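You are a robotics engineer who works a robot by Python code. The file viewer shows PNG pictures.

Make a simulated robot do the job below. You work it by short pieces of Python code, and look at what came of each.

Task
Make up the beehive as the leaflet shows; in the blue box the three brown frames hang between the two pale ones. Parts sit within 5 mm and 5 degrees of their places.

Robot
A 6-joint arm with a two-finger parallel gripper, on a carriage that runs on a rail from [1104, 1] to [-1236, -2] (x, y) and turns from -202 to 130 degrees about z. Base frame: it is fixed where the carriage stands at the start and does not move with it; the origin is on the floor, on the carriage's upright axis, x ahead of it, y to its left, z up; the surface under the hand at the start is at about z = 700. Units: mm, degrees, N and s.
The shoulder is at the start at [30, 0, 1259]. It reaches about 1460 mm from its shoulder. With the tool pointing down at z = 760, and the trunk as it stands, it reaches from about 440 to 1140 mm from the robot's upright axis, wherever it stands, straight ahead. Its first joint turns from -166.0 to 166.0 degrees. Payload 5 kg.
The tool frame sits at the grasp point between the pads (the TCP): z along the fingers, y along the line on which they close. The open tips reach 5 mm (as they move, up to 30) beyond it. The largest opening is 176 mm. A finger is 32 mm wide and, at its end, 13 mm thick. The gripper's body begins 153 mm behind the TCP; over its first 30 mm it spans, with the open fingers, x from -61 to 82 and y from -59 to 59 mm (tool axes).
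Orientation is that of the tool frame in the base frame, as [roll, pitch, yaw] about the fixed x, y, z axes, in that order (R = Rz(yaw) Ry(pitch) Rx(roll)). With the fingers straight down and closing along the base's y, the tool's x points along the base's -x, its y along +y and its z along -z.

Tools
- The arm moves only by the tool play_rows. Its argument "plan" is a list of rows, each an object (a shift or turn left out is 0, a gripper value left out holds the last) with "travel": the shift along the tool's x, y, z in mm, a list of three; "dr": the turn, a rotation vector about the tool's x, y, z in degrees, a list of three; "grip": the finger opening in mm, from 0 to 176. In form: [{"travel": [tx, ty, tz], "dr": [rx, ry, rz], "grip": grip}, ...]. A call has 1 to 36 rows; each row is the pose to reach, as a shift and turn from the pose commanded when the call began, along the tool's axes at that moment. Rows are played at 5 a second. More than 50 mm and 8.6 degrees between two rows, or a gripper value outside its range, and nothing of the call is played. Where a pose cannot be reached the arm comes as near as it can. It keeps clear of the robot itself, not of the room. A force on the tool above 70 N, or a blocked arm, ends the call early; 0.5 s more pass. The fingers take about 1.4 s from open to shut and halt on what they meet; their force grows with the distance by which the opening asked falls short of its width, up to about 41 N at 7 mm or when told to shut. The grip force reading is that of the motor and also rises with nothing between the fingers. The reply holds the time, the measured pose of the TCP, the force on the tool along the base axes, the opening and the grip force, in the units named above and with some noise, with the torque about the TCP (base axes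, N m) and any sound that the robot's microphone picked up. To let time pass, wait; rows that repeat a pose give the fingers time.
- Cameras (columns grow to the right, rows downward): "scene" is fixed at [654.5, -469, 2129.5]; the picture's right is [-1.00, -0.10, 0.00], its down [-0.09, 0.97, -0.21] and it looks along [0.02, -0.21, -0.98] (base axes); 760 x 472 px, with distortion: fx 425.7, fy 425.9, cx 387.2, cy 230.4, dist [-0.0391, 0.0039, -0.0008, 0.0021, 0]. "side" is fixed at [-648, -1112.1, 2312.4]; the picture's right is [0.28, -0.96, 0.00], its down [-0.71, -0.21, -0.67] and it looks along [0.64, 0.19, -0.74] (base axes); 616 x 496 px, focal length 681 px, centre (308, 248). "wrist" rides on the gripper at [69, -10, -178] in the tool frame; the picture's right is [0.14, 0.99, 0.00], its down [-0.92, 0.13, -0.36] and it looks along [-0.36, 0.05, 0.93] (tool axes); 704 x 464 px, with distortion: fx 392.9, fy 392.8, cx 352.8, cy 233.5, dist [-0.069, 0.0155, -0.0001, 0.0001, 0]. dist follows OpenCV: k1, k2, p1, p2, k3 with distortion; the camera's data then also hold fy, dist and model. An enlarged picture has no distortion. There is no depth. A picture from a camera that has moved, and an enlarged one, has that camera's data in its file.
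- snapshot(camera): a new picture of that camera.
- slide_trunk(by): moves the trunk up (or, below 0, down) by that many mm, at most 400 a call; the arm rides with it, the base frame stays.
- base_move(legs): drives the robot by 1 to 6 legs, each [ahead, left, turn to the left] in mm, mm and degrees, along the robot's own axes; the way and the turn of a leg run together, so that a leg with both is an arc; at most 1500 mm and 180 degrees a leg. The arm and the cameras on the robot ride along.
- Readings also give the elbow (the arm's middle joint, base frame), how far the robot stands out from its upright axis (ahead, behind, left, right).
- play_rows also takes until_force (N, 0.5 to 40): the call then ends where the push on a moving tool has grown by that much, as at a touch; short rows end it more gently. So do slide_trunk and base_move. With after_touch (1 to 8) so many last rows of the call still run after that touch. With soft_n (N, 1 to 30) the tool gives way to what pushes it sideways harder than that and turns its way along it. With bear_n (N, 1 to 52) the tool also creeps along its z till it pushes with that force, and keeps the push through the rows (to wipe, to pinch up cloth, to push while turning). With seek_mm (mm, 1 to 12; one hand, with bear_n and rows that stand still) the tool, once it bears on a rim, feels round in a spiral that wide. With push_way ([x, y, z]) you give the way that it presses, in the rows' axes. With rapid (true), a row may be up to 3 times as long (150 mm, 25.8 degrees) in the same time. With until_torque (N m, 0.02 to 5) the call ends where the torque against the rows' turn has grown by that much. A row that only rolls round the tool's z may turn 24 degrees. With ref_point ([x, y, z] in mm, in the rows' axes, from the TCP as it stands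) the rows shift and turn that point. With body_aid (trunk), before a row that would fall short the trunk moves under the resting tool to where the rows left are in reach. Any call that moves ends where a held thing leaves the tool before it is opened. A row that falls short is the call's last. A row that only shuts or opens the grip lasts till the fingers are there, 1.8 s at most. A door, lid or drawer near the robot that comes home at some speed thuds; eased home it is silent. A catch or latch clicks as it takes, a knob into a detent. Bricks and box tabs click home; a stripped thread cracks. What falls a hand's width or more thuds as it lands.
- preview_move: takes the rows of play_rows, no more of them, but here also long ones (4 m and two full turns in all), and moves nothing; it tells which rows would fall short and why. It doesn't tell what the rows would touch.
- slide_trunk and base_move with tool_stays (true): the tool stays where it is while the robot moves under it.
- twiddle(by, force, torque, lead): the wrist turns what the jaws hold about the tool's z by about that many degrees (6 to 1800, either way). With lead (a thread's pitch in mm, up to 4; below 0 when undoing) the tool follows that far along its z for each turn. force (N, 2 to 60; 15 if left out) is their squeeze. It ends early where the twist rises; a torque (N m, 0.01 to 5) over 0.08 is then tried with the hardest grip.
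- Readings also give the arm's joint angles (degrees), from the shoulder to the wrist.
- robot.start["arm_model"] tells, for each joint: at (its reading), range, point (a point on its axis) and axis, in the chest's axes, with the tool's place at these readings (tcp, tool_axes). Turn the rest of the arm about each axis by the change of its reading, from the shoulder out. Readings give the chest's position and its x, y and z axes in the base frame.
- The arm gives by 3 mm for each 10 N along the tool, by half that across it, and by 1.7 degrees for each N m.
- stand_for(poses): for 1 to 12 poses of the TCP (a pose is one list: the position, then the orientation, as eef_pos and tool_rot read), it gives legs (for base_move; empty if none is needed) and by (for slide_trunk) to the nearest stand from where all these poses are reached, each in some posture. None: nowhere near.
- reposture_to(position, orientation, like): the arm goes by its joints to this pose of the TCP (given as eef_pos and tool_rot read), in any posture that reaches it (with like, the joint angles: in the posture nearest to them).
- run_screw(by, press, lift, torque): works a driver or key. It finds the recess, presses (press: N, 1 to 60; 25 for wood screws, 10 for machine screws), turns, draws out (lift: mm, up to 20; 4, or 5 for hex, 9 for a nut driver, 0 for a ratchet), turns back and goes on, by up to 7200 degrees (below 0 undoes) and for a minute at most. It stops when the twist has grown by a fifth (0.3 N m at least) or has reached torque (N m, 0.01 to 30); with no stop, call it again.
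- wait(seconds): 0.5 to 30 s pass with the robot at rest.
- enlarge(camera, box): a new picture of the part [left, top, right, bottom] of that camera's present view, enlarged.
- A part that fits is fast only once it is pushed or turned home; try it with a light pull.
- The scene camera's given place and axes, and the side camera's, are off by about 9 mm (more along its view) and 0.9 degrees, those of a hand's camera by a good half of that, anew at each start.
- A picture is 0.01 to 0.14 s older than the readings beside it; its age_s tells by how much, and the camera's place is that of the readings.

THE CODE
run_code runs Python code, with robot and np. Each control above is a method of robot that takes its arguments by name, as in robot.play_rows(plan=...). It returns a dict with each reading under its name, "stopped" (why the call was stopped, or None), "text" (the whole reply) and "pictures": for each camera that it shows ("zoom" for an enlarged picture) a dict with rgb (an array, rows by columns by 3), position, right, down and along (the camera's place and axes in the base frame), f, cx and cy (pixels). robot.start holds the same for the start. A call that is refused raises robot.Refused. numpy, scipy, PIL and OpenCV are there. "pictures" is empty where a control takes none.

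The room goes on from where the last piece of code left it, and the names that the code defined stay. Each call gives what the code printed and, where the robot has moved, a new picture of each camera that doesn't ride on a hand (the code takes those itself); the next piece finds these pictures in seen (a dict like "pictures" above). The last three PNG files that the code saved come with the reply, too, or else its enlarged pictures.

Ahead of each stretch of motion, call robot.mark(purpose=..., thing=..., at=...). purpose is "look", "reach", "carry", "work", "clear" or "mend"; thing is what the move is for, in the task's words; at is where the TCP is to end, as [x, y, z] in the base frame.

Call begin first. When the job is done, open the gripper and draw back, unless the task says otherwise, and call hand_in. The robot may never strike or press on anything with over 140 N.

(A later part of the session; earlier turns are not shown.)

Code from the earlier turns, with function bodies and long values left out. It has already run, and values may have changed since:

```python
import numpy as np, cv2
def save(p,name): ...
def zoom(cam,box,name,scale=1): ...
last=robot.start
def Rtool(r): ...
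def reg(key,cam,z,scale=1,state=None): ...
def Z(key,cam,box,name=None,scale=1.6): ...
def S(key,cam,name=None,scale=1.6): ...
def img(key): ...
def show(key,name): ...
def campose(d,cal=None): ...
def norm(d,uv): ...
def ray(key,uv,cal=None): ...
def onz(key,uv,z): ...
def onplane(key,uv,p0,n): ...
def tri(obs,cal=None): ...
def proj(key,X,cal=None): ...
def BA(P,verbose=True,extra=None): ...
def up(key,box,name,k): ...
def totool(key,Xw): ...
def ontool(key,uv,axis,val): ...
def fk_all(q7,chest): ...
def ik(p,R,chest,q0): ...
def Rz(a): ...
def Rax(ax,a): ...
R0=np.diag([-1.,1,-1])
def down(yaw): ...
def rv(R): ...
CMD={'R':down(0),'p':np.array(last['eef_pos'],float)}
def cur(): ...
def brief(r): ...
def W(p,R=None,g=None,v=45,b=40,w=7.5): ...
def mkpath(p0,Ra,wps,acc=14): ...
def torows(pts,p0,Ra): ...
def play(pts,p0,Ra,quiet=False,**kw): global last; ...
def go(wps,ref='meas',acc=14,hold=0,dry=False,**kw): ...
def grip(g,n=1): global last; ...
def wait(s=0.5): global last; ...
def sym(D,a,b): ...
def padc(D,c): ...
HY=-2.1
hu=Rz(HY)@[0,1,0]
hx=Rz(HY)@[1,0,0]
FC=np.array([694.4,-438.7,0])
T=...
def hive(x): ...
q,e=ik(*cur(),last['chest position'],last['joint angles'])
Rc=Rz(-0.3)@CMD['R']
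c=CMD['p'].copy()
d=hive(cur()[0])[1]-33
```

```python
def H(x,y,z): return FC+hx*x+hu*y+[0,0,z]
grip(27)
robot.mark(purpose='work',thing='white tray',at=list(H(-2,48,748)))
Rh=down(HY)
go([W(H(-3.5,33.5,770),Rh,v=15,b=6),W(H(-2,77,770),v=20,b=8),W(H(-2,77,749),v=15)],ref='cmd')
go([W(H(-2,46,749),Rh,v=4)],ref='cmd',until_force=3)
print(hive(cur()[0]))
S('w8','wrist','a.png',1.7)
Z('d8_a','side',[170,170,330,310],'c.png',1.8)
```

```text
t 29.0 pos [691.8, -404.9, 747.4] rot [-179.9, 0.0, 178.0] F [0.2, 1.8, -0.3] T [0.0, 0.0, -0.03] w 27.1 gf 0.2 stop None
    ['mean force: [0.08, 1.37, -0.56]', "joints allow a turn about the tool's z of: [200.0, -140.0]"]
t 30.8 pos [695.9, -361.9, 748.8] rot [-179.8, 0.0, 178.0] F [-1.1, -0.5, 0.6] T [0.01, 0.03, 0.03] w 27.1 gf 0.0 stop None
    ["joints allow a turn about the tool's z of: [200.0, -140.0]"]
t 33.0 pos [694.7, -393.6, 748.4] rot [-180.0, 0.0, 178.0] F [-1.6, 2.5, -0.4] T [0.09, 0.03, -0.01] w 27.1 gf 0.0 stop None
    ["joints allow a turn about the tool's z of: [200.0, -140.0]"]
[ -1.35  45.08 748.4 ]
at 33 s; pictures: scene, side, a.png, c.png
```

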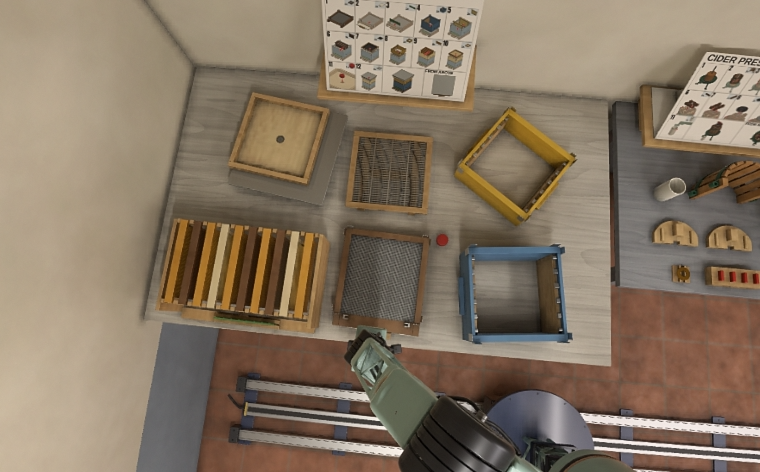

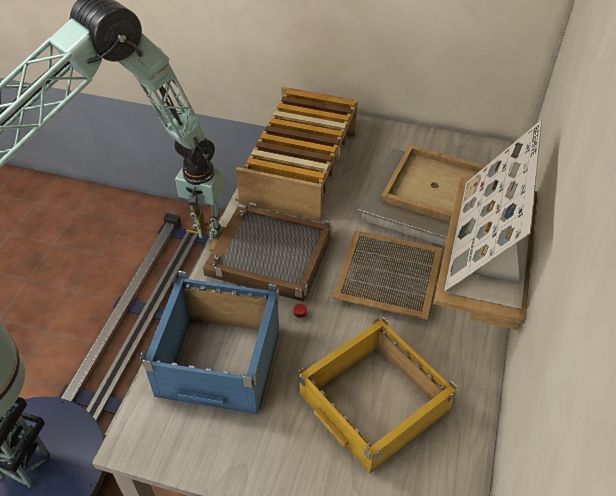

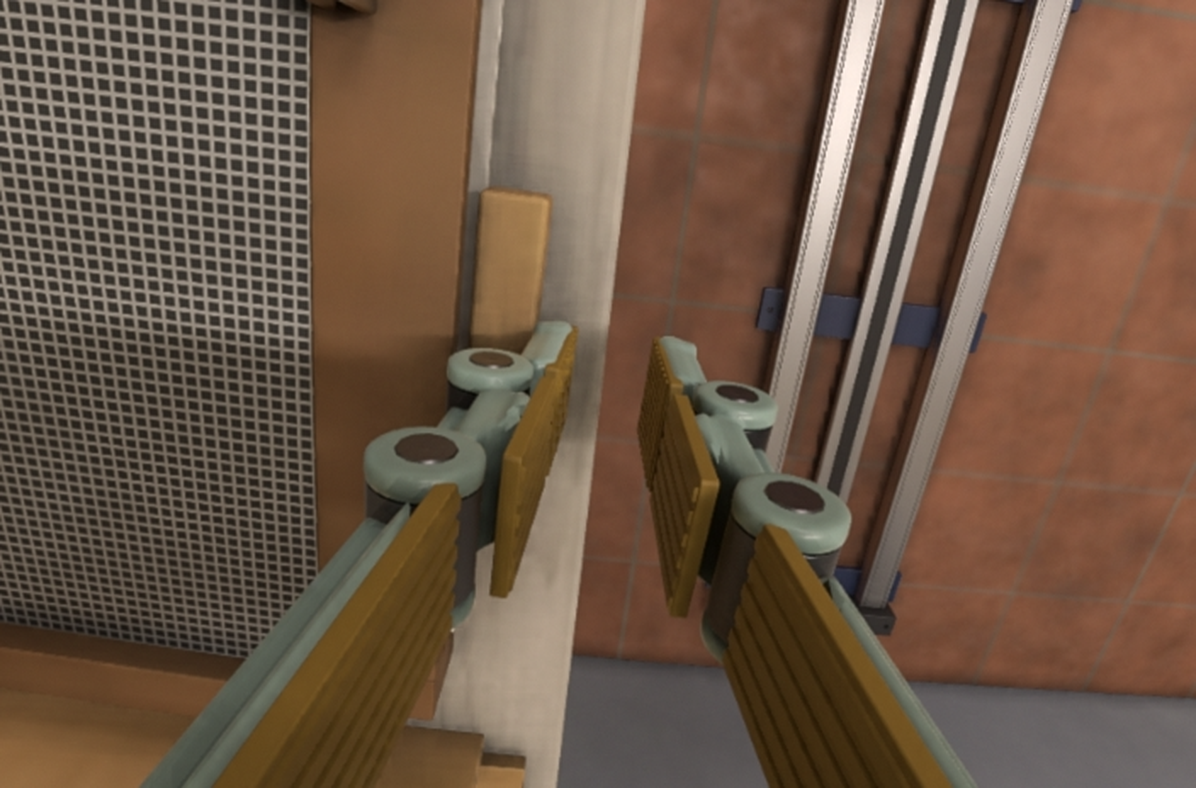

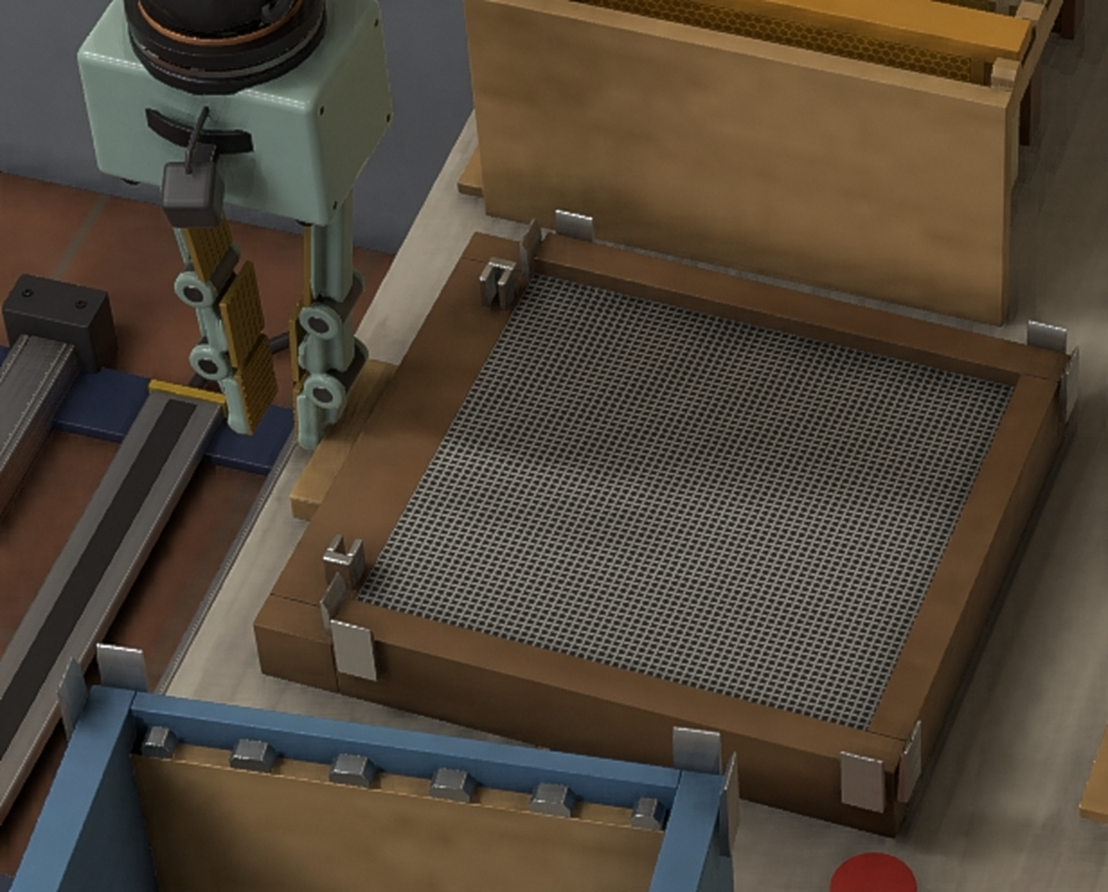

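```python
print([hive(onz('w8',uv,730)) for uv in [(483,190),(551,197)]],[hive(onz('w8',uv,740)) for uv in [(470,190),(480,10),(434,718)]],[hive(onz('w8',uv,717)) for uv in [(490,180),(503,10)]])
Z('w8_a','wrist',[230,0,400,230],'a.png',1.7)
Z('s8_a','scene',[320,215,450,345],'b.png',1.6)
```

```text
[array([-53.68,   2.99, 730.  ]), array([-54.39,  22.15, 730.  ])] [array([-54.22,   1.23, 740.  ]), array([-97.62,   0.24, 740.  ]), array([137.44,   0.14, 740.  ])] [array([-55.54,   2.64, 717.  ]), array([-101.5 ,    2.15,  717.  ])]
at 33 s; pictures: a.png, b.png
```

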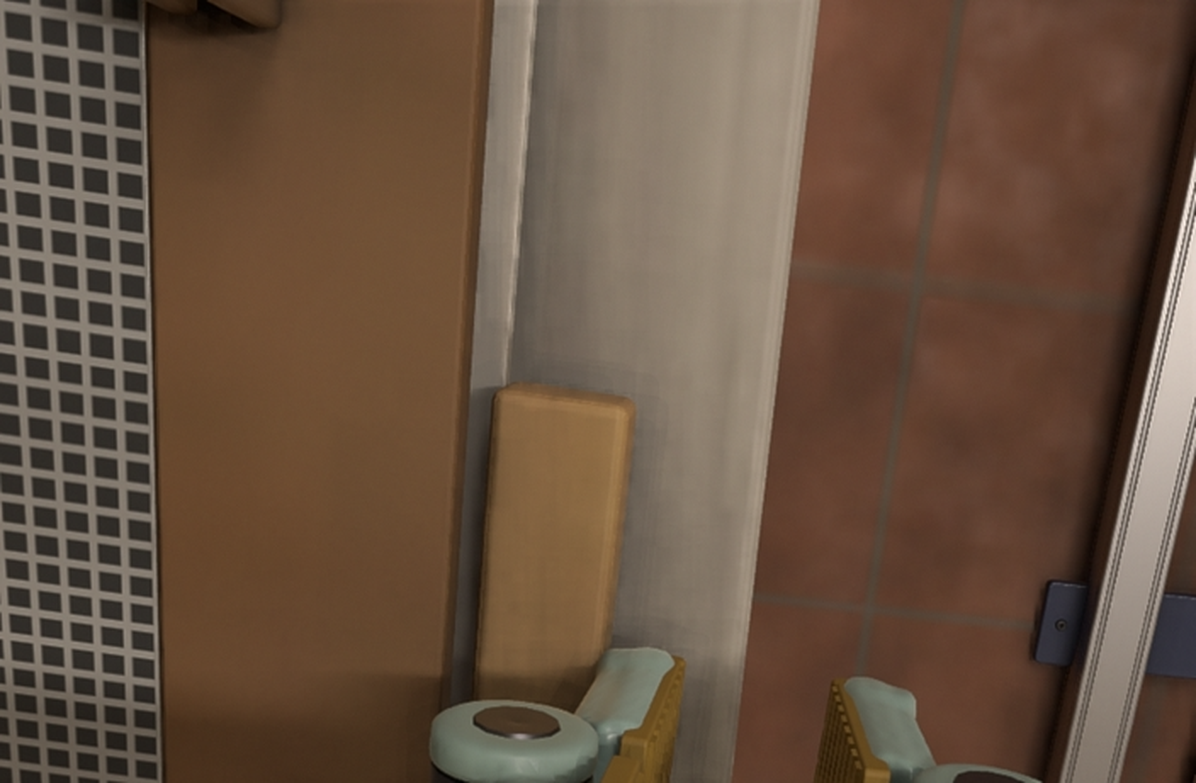

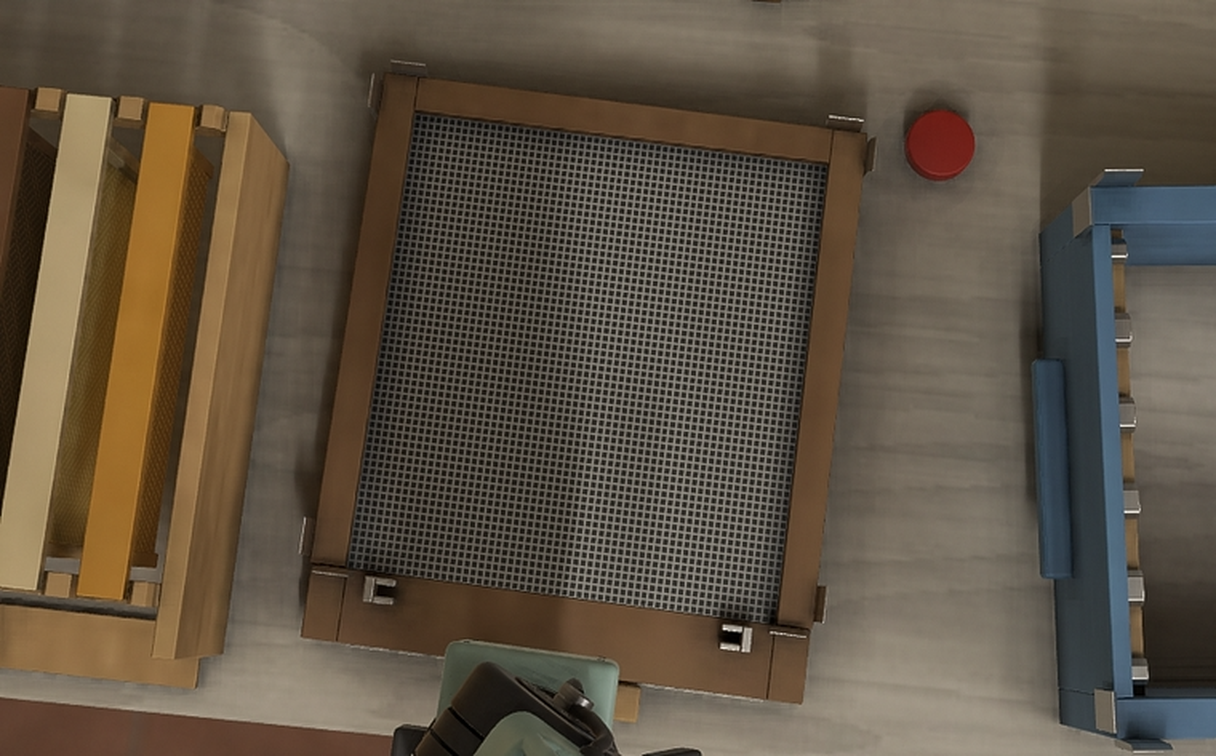

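```python
for z in [745,750,755]: print(z,[onz('s_green',uv,z) for uv in [(165,402),(164,417),(899,481),(897,497)]])
print('holder',[onz('s_green',uv,722) for uv in [(180,352),(967,440),(163,455),(955,545),(964,485),(960,502)]])
print('rail',[onz('s_green',uv,850) for uv in [(20,286),(545,343),(1074,402)]])
print('lugs',[onz('s_green',uv,868) for uv in [(83,285),(181,294),(610,343),(700,351),(963,383),(1058,391)]])
Z('d9_a','side',[228,130,300,215],'a.png',1.8)
Z('s9_a','scene',[255,280,335,340],'b.png',1.6)
Z('L13','scene',[425,65,465,100],'c.png',1.6)
print(last['joint angles'])
```

```text
745 [array([1220.21, -428.43,  745.  ]), array([1219.76, -424.49,  745.  ]), array([1019.74, -426.72,  745.  ]), array([1019.64, -422.51,  745.  ])]
750 [array([1218.17, -428.59,  750.  ]), array([1217.73, -424.66,  750.  ]), array([1018.42, -426.88,  750.  ]), array([1018.33, -422.69,  750.  ])]
755 [array([1216.14, -428.75,  755.  ]), array([1215.69, -424.84,  755.  ]), array([1017.11, -427.05,  755.  ]), array([1017.01, -422.87,  755.  ])]
holder [array([1227.91, -441.38,  722.  ]), array([1008.91, -438.58,  722.  ]), array([1227.55, -413.62,  722.  ]), array([1008.02, -410.55,  722.  ]), array([1007.95, -426.6 ,  722.  ]), array([1008.36, -422.  ,  722.  ])]
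rail [array([1218.83, -456.43,  850.  ]), array([1085.35, -455.1 ,  850.  ]), array([ 951.5, -453.4,  850. ])]
lugs [array([1195.45, -458.38,  868.  ]), array([1170.9 , -458.53,  868.  ]), array([1063.34, -456.88,  868.  ]), array([1040.92, -457.08,  868.  ]), array([ 975.2, -455.6,  868. ]), array([ 951.63, -455.92,  868.  ])]
[30.6, 62.4, 0.0, 101.2, -0.2, 16.4, -28.3]
at 33 s; pictures: a.png, b.png, c.png
```

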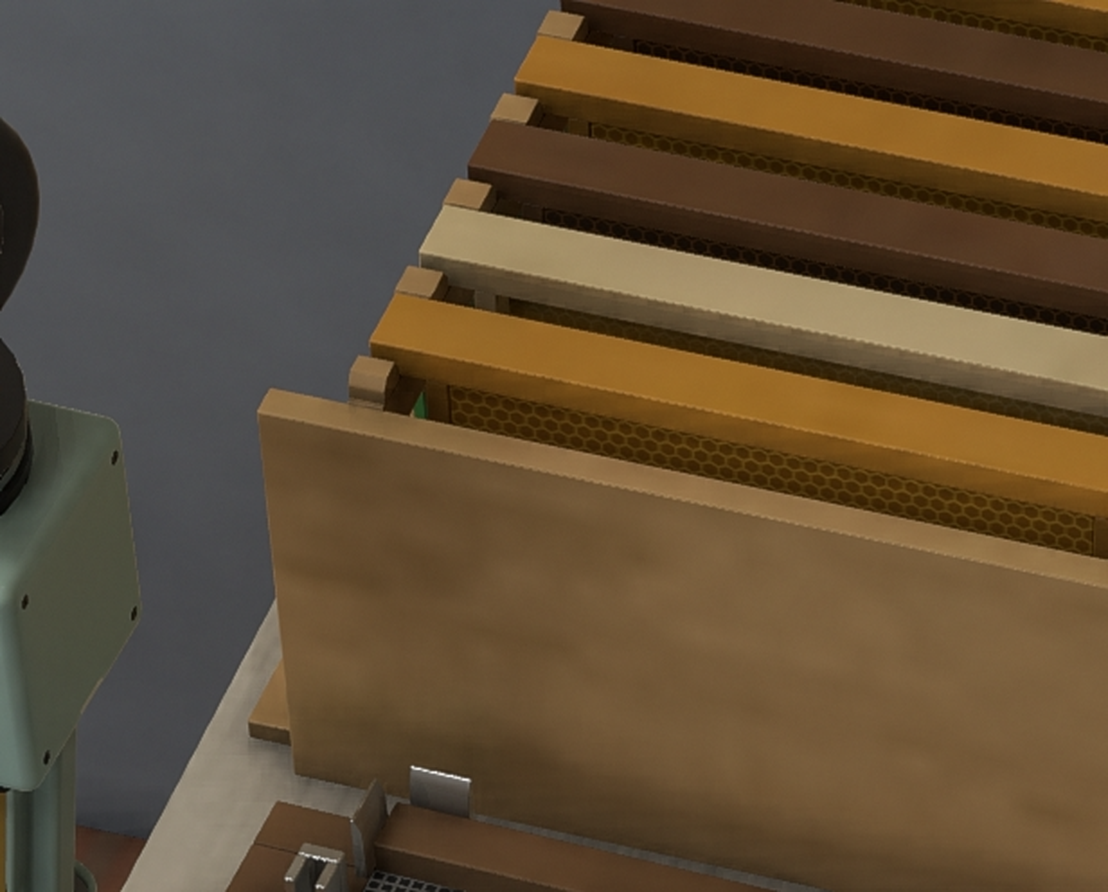

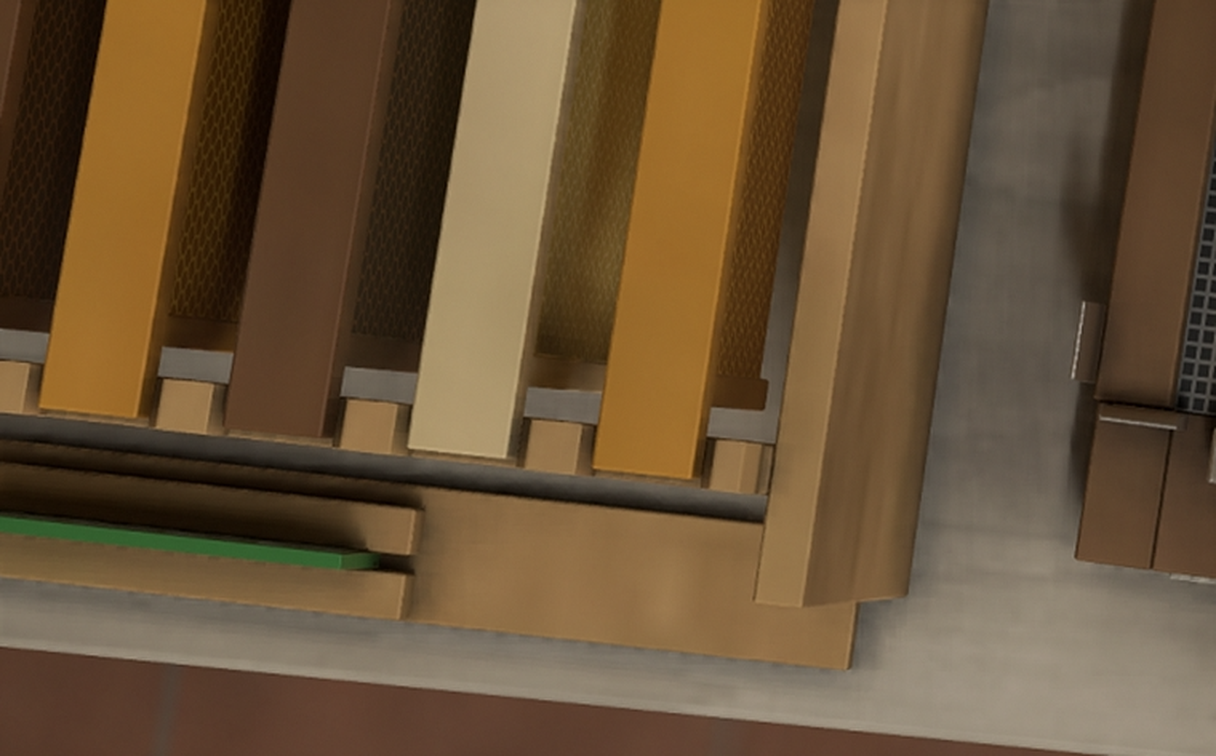

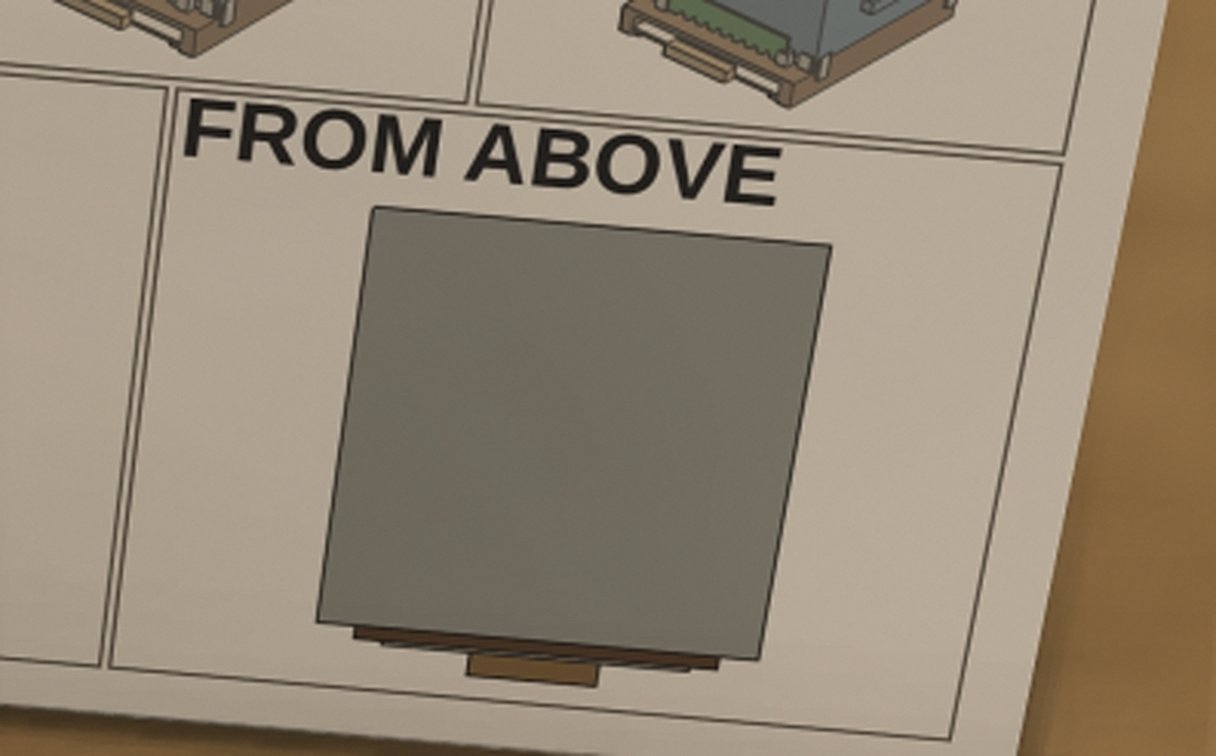

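```python
def base(dx,**kw):
    global last
    off=CMD['p']-np.array(last['eef_pos']); Roff=CMD['R']@Rtool(last).T; c0=np.array(last['chest position'])
    last=robot.base_move(legs=[[dx,0,0]],**kw); brief(last); print(last['robot x, y, heading'],last['chest position'],last['chest axes'])
    if not kw.get('tool_stays'): CMD['p']=CMD['p']+np.array(last['chest position'])-c0
    print('cmd',CMD['p'])
Rs=Rax([1,0,0],-5)@down(-0.55)
robot.mark(purpose='clear',thing='white tray',at=[693,-400,920])
go([W(H(-2,58,760),Rh,v=15,b=8),W([693,-400,920],Rs,g=14)],ref='cmd')
robot.mark(purpose='reach',thing='green entrance strip',at=[1118,-423,767])
base(425)
S('w9','wrist','a.png',1.7)
Z('w9_a','wrist',[220,60,440,330],'b.png',1.7)
```

```text
t 35.1 pos [694.9, -399.5, 920.6] rot [-175.1, 0.2, 179.2] F [-0.3, 0.0, -0.2] T [0.04, 0.03, 0.01] w 14.3 gf 0.0 stop None
    ["joints allow a turn about the tool's z of: [190.0, -150.0]"]
t 37.9 pos [1113.6, -400.2, 920.1] rot [-175.1, 0.1, 179.1] F [0.2, 0.0, -0.4] T [-0.01, 0.01, -0.03] w 14.3 gf 0.1 stop None
[417.0, 3.2, 0.1] [419.9, 0.4, 1258.5] [[1.0, -0.0013, 0.0], [0.0013, 1.0, -0.0001], [0.0, 0.0001, 1.0]]
cmd [1112.7 -399.3  920.3]
at 38 s; pictures: scene, side, a.png, b.png
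```

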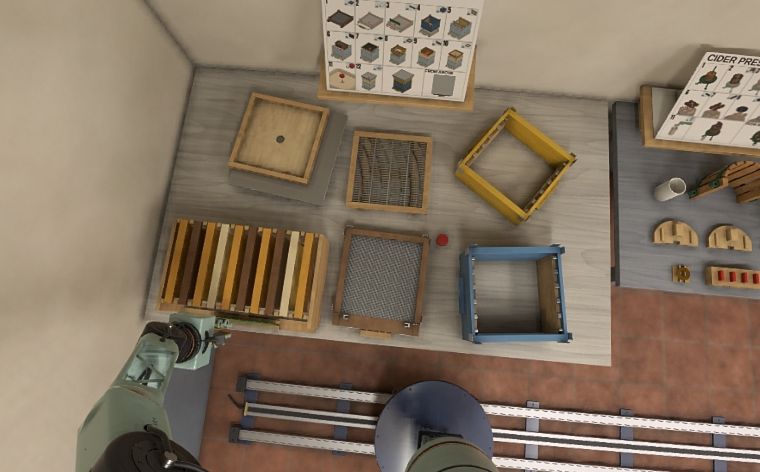

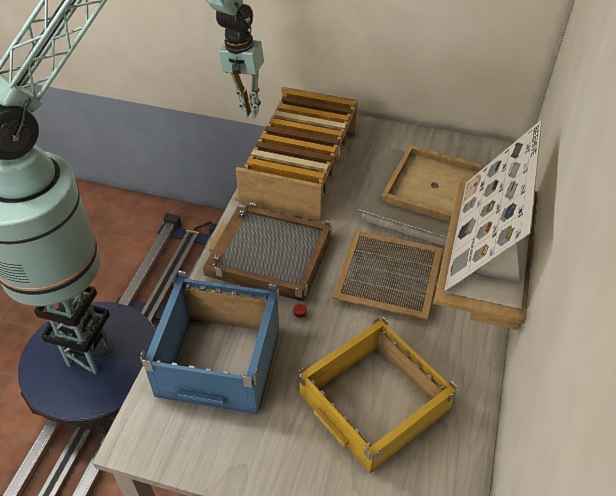

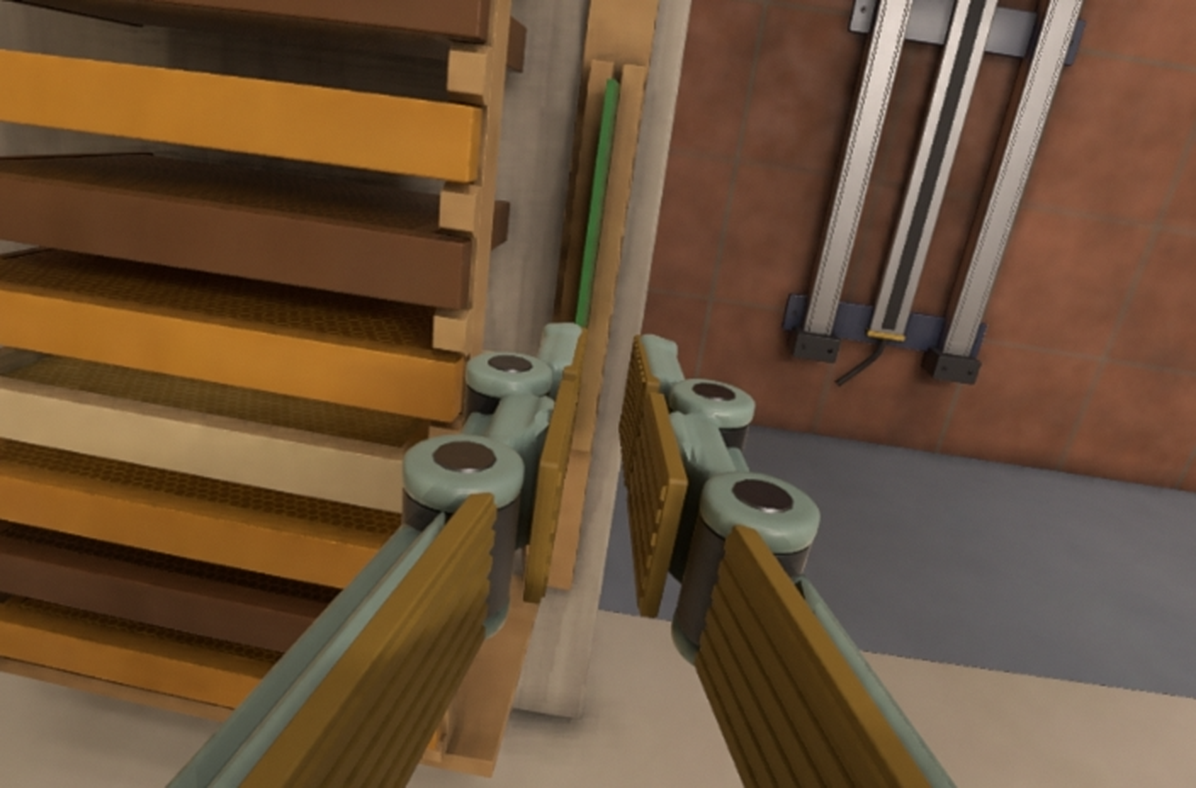

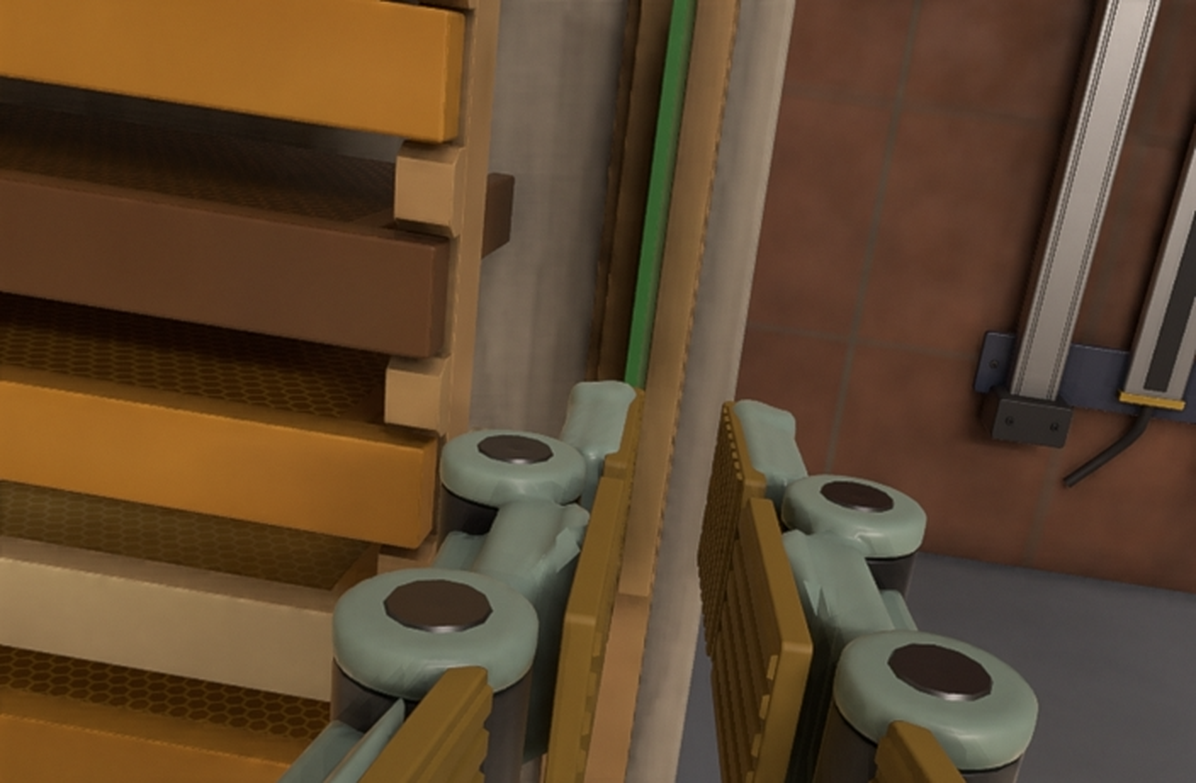

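```python
Z('w9_b','wrist',[250,10,410,130],'a.png',1.7)
print([onz('w9_a',uv,870) for uv in [(446,12),(443,141),(433,240),(431,356),(424,443),(417,547)]])
print([onz('s_green',uv,870) for uv in [(700,351),(610,343),(528,332),(435,324),(352,312),(259,303)]])
for a,b in zip([(446,12),(443,141),(433,240),(431,356),(424,443),(417,547)],[(700,351),(610,343),(528,332),(435,324),(352,312),(259,303)]):
    print(tri([('w9_a',a),('s_green',b)]))
Z('s10_a','scene',[320,215,450,345],'b.png',1.6)
```

```text
[array([1038.71, -457.46,  870.  ]), array([1061.88, -456.78,  870.  ]), array([1081.2, -457.8,  870. ]), array([1105.2 , -457.01,  870.  ]), array([1124.67, -457.58,  870.  ]), array([1149.51, -458.  ,  870.  ])]
[array([1040.31, -457.1 ,  870.  ]), array([1062.69, -456.9 ,  870.  ]), array([1083.25, -457.61,  870.  ]), array([1106.4 , -457.34,  870.  ]), array([1127.28, -458.26,  870.  ]), array([1150.52, -458.23,  870.  ])]
(array([1039.02, -456.85,  873.22]), [0.4, 0.4])
(array([1062.05, -456.71,  871.06]), [0.3, 0.3])
(array([1081.34, -457.28,  873.33]), [0.8, 0.8])
(array([1105.81, -457.21,  869.94]), [0.6, 0.6])
(array([1126.67, -458.24,  868.15]), [1.2, 1.2])
(array([1150.63, -458.33,  868.61]), [0.4, 0.4])
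at 38 s; pictures: a.png, b.png
```

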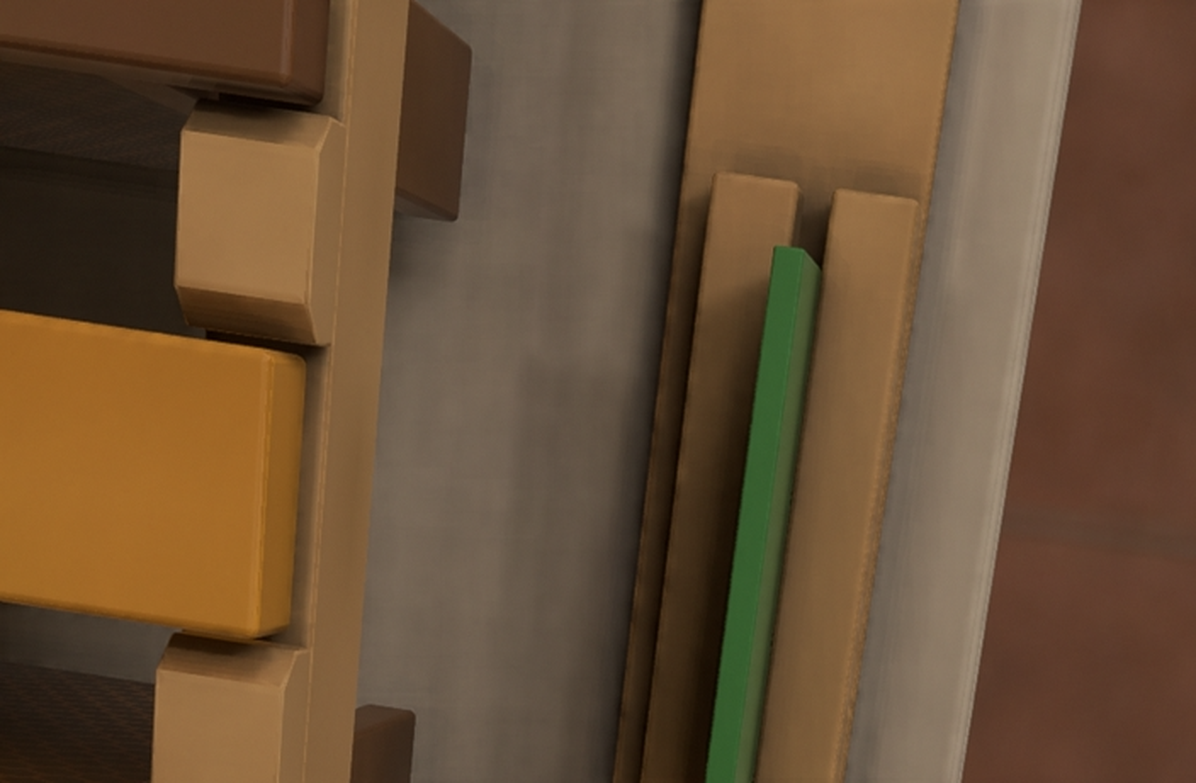

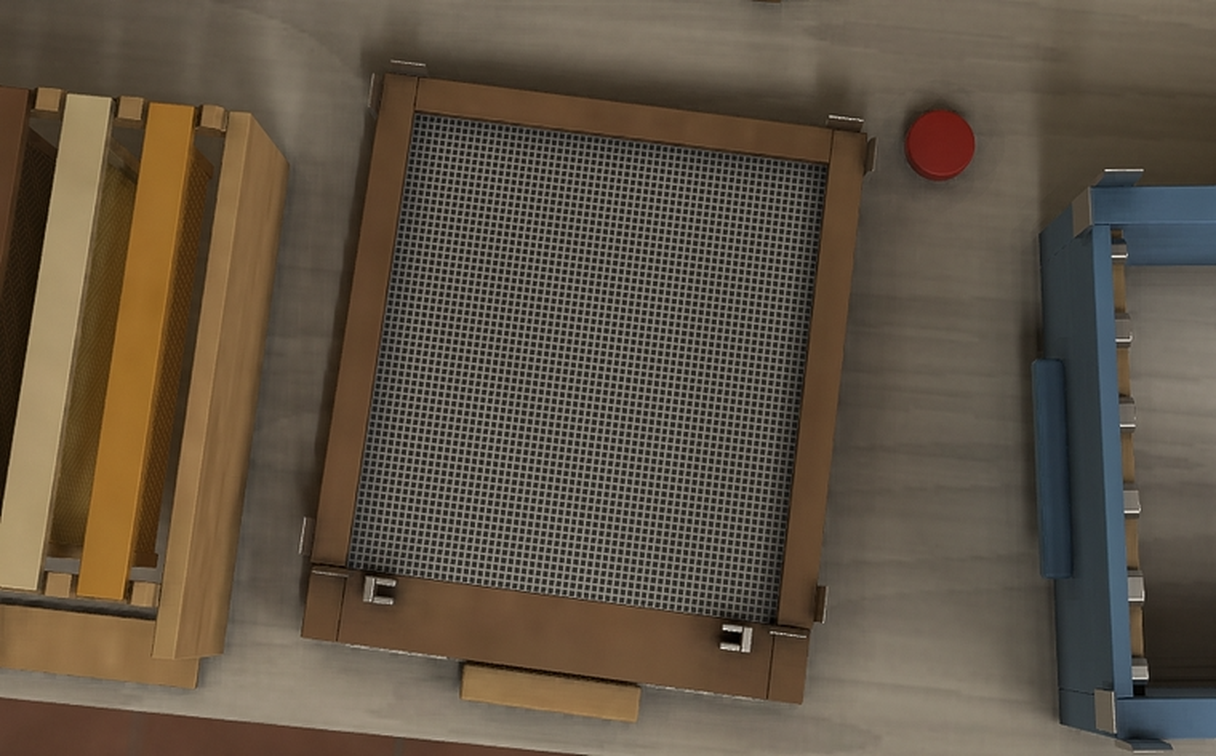

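```python
for a,b in zip([(774,247),(803,249),(716,173),(796,183),(834,190),(917,200)],[(899,481),(897,497),(967,440),(964,485),(960,502),(955,545)]):
    print(tri([('w9_b',a),('s_green',b)]))
print('rail',[onz('w9_b',uv,z) for uv in [(345,120),(308,700)] for z in (852,856)], [onplane('w9_b',uv,[0,-454.5,0],[0,1,0]) for uv in [(345,120),(402,120),(304,358),(272,352)]])
print('strip',[onz('w9_a',uv,749) for uv in [(627,380),(640,380),(673,5),(688,5)]])
print('frame bottom',[onplane('w9_b',uv,[0,-475,0],[0,1,0]) for uv in [(472,47),(458,220)]])
Z('s11_a','scene',[325,300,375,335],'a.png',1.6)
Z('s11_b','scene',[385,305,435,340],'b.png',1.6)
Z('d11_a','side',[200,195,270,290],'c.png',1.8)
```

```text
(array([1017.41, -426.69,  753.37]), [0.3, 0.3])
(array([1017.18, -422.74,  754.21]), [0.1, 0.1])
(array([1007.59, -438.33,  726.6 ]), [0.4, 0.4])
(array([1007.17, -426.93,  725.42]), [0.2, 0.2])
(array([1007.51, -422.04,  725.28]), [0.1, 0.1])
(array([1007.32, -410.68,  724.81]), [0.0, 0.0])
rail [array([1018.59, -456.33,  852.  ]), array([1018.96, -455.28,  856.  ]), array([1068.88, -456.59,  852.  ]), array([1068.42, -455.55,  856.  ])] [array([1019.24, -454.5 ,  859.  ]), array([1016.67, -454.5 ,  838.12]), array([1038.7 , -454.5 ,  868.03]), array([1038.68, -454.5 ,  878.01])]
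strip [array([1138.01, -427.48,  749.  ]), array([1137.37, -423.34,  749.  ]), array([1027.58, -427.  ,  749.  ]), array([1027.06, -422.78,  749.  ])]
frame bottom [array([ 994.84, -475.  ,  714.49]), array([1016.55, -475.  ,  715.11])]
at 38 s; pictures: a.png, b.png, c.png
```

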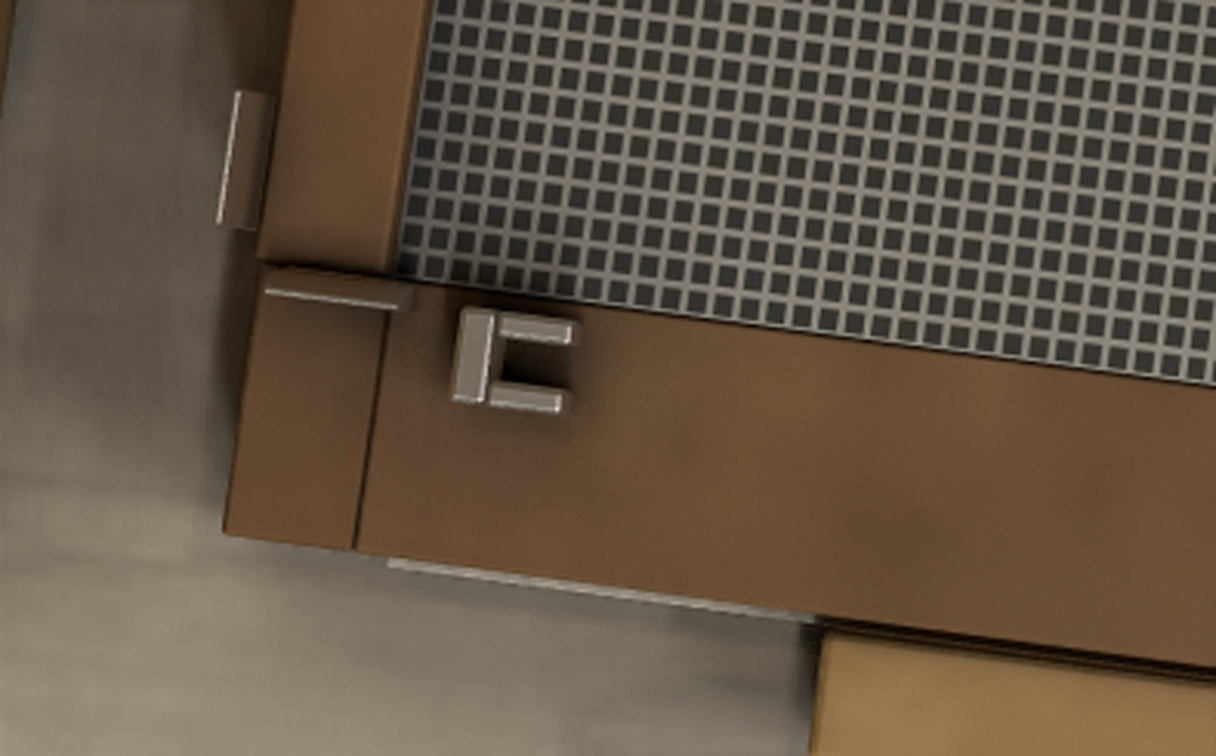

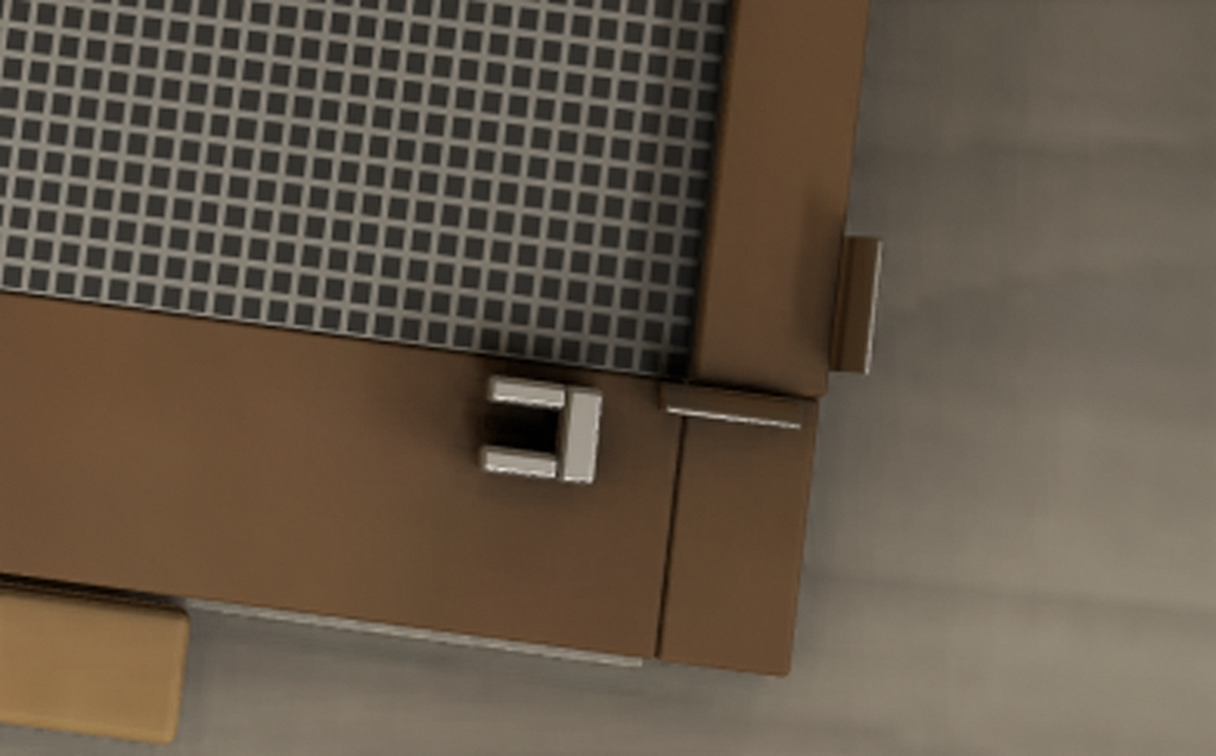

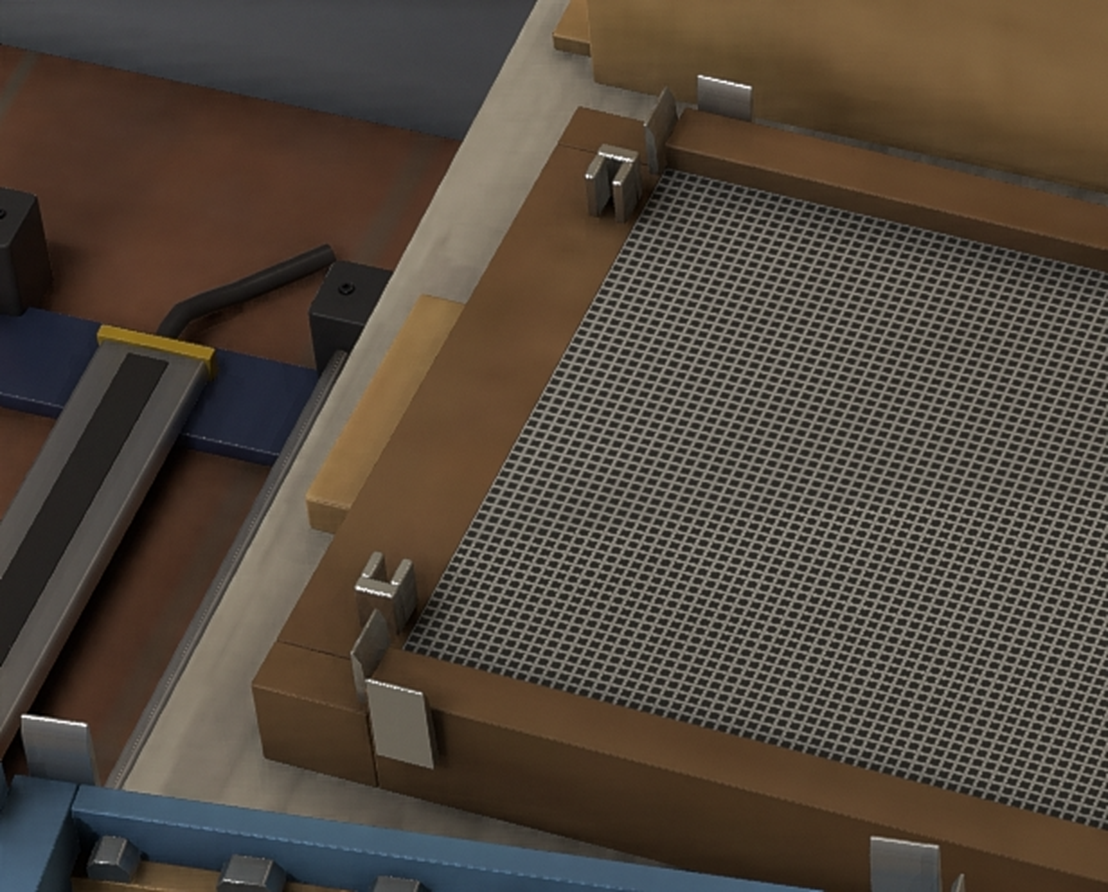

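```python
gp=np.array([1117,-421.4,768.4]); ax=Rs[:,2]
go([W(gp-ax*90+[0,3,0],Rs,v=30),W(gp-ax*19,Rs,v=20)],ref='cmd',until_force=8)
print(cur()[0]-(gp-ax*19))
Z('w12_a','wrist',[250,60,450,330],'a.png',1.7)
Z('d12_a','side',[215,70,305,170],'b.png',1.8)
```

```text
t 43.8 pos [1118.1, -419.4, 789.0] rot [-175.1, 0.1, 179.1] F [-0.1, -0.3, 1.0] T [-0.01, -0.05, 0.03] w 14.1 gf 0.1 stop None
    ["joints allow a turn about the tool's z of: [190.0, -160.0]"]
[1.1  0.34 1.67]
at 44 s; pictures: scene, side, a.png, b.png
```

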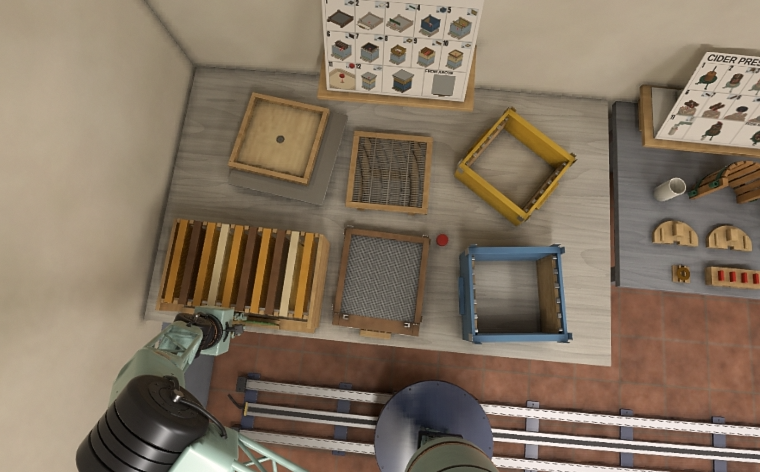

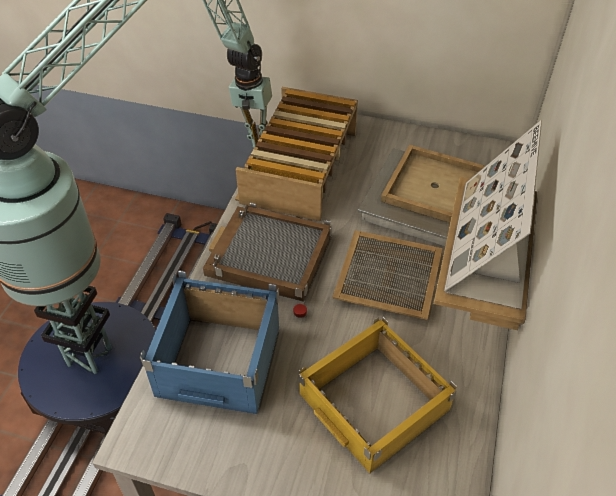

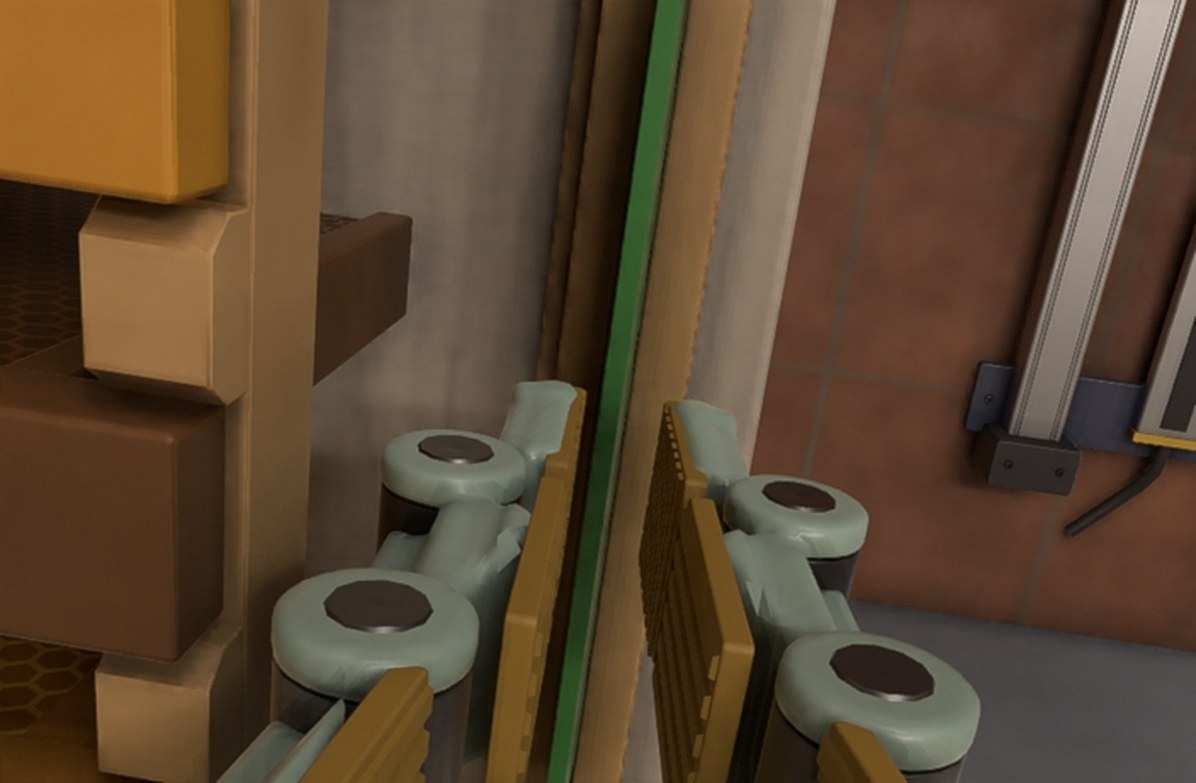

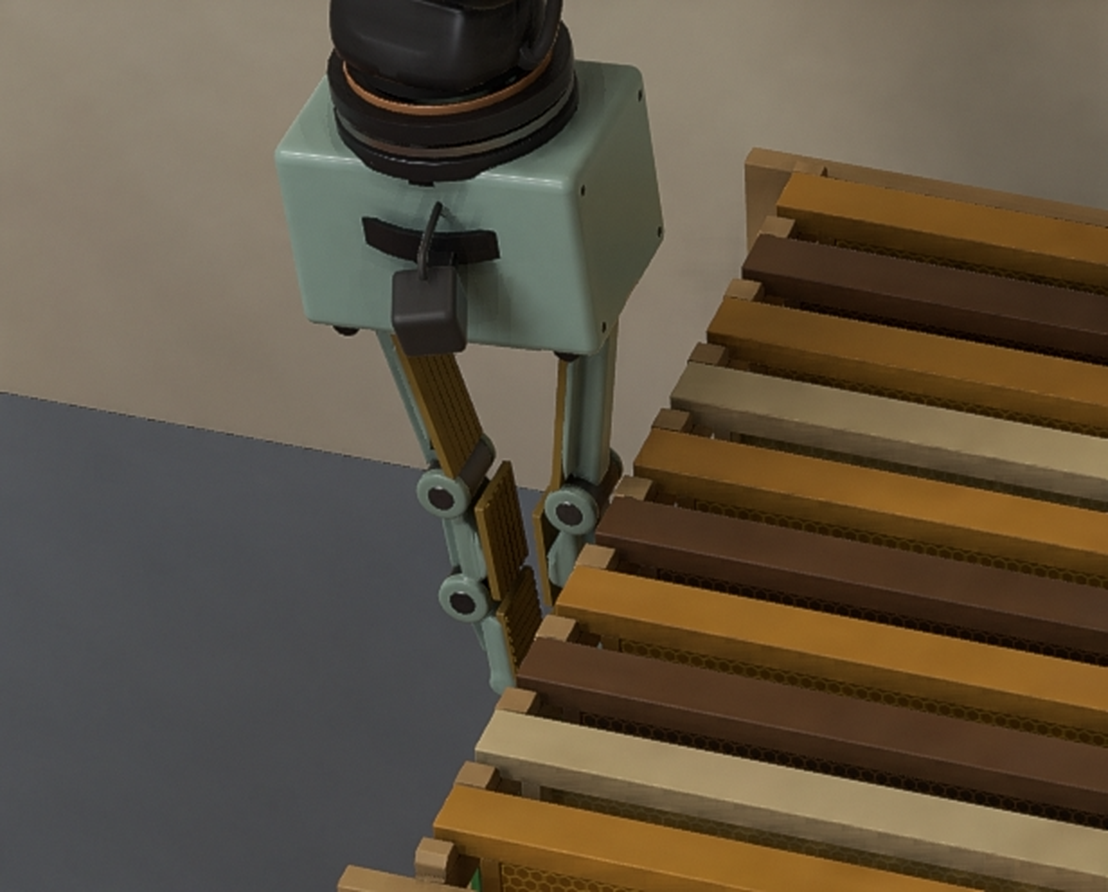

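```python
go([W(gp+[0,-0.3,0],CMD['R']@(CMD['R'].T@Rtool(last)),v=8)],until_force=5)
grip(1.5,2)
Z('w13_a','wrist',[250,60,450,330],'a.png',1.7)
```

```text
t 45.0 pos [1116.8, -423.7, 765.9] rot [-175.1, 0.1, 179.1] F [0.0, -1.0, 0.4] T [-0.05, 0.01, 0.02] w 14.1 gf 0.0 stop None
    ["joints allow a turn about the tool's z of: [180.0, -160.0]"]
t 46.0 pos [1117.2, -421.8, 767.5] rot [-175.1, 0.0, 179.3] F [-0.3, 1.7, -1.2] T [0.1, 0.02, 0.12] w 4.0 gf 36.6 stop None
    ['mean force: [-0.06, 1.1, 0.1]', "joints allow a turn about the tool's z of: [180.0, -160.0]"]
at 46 s; pictures: scene, side, a.png
```

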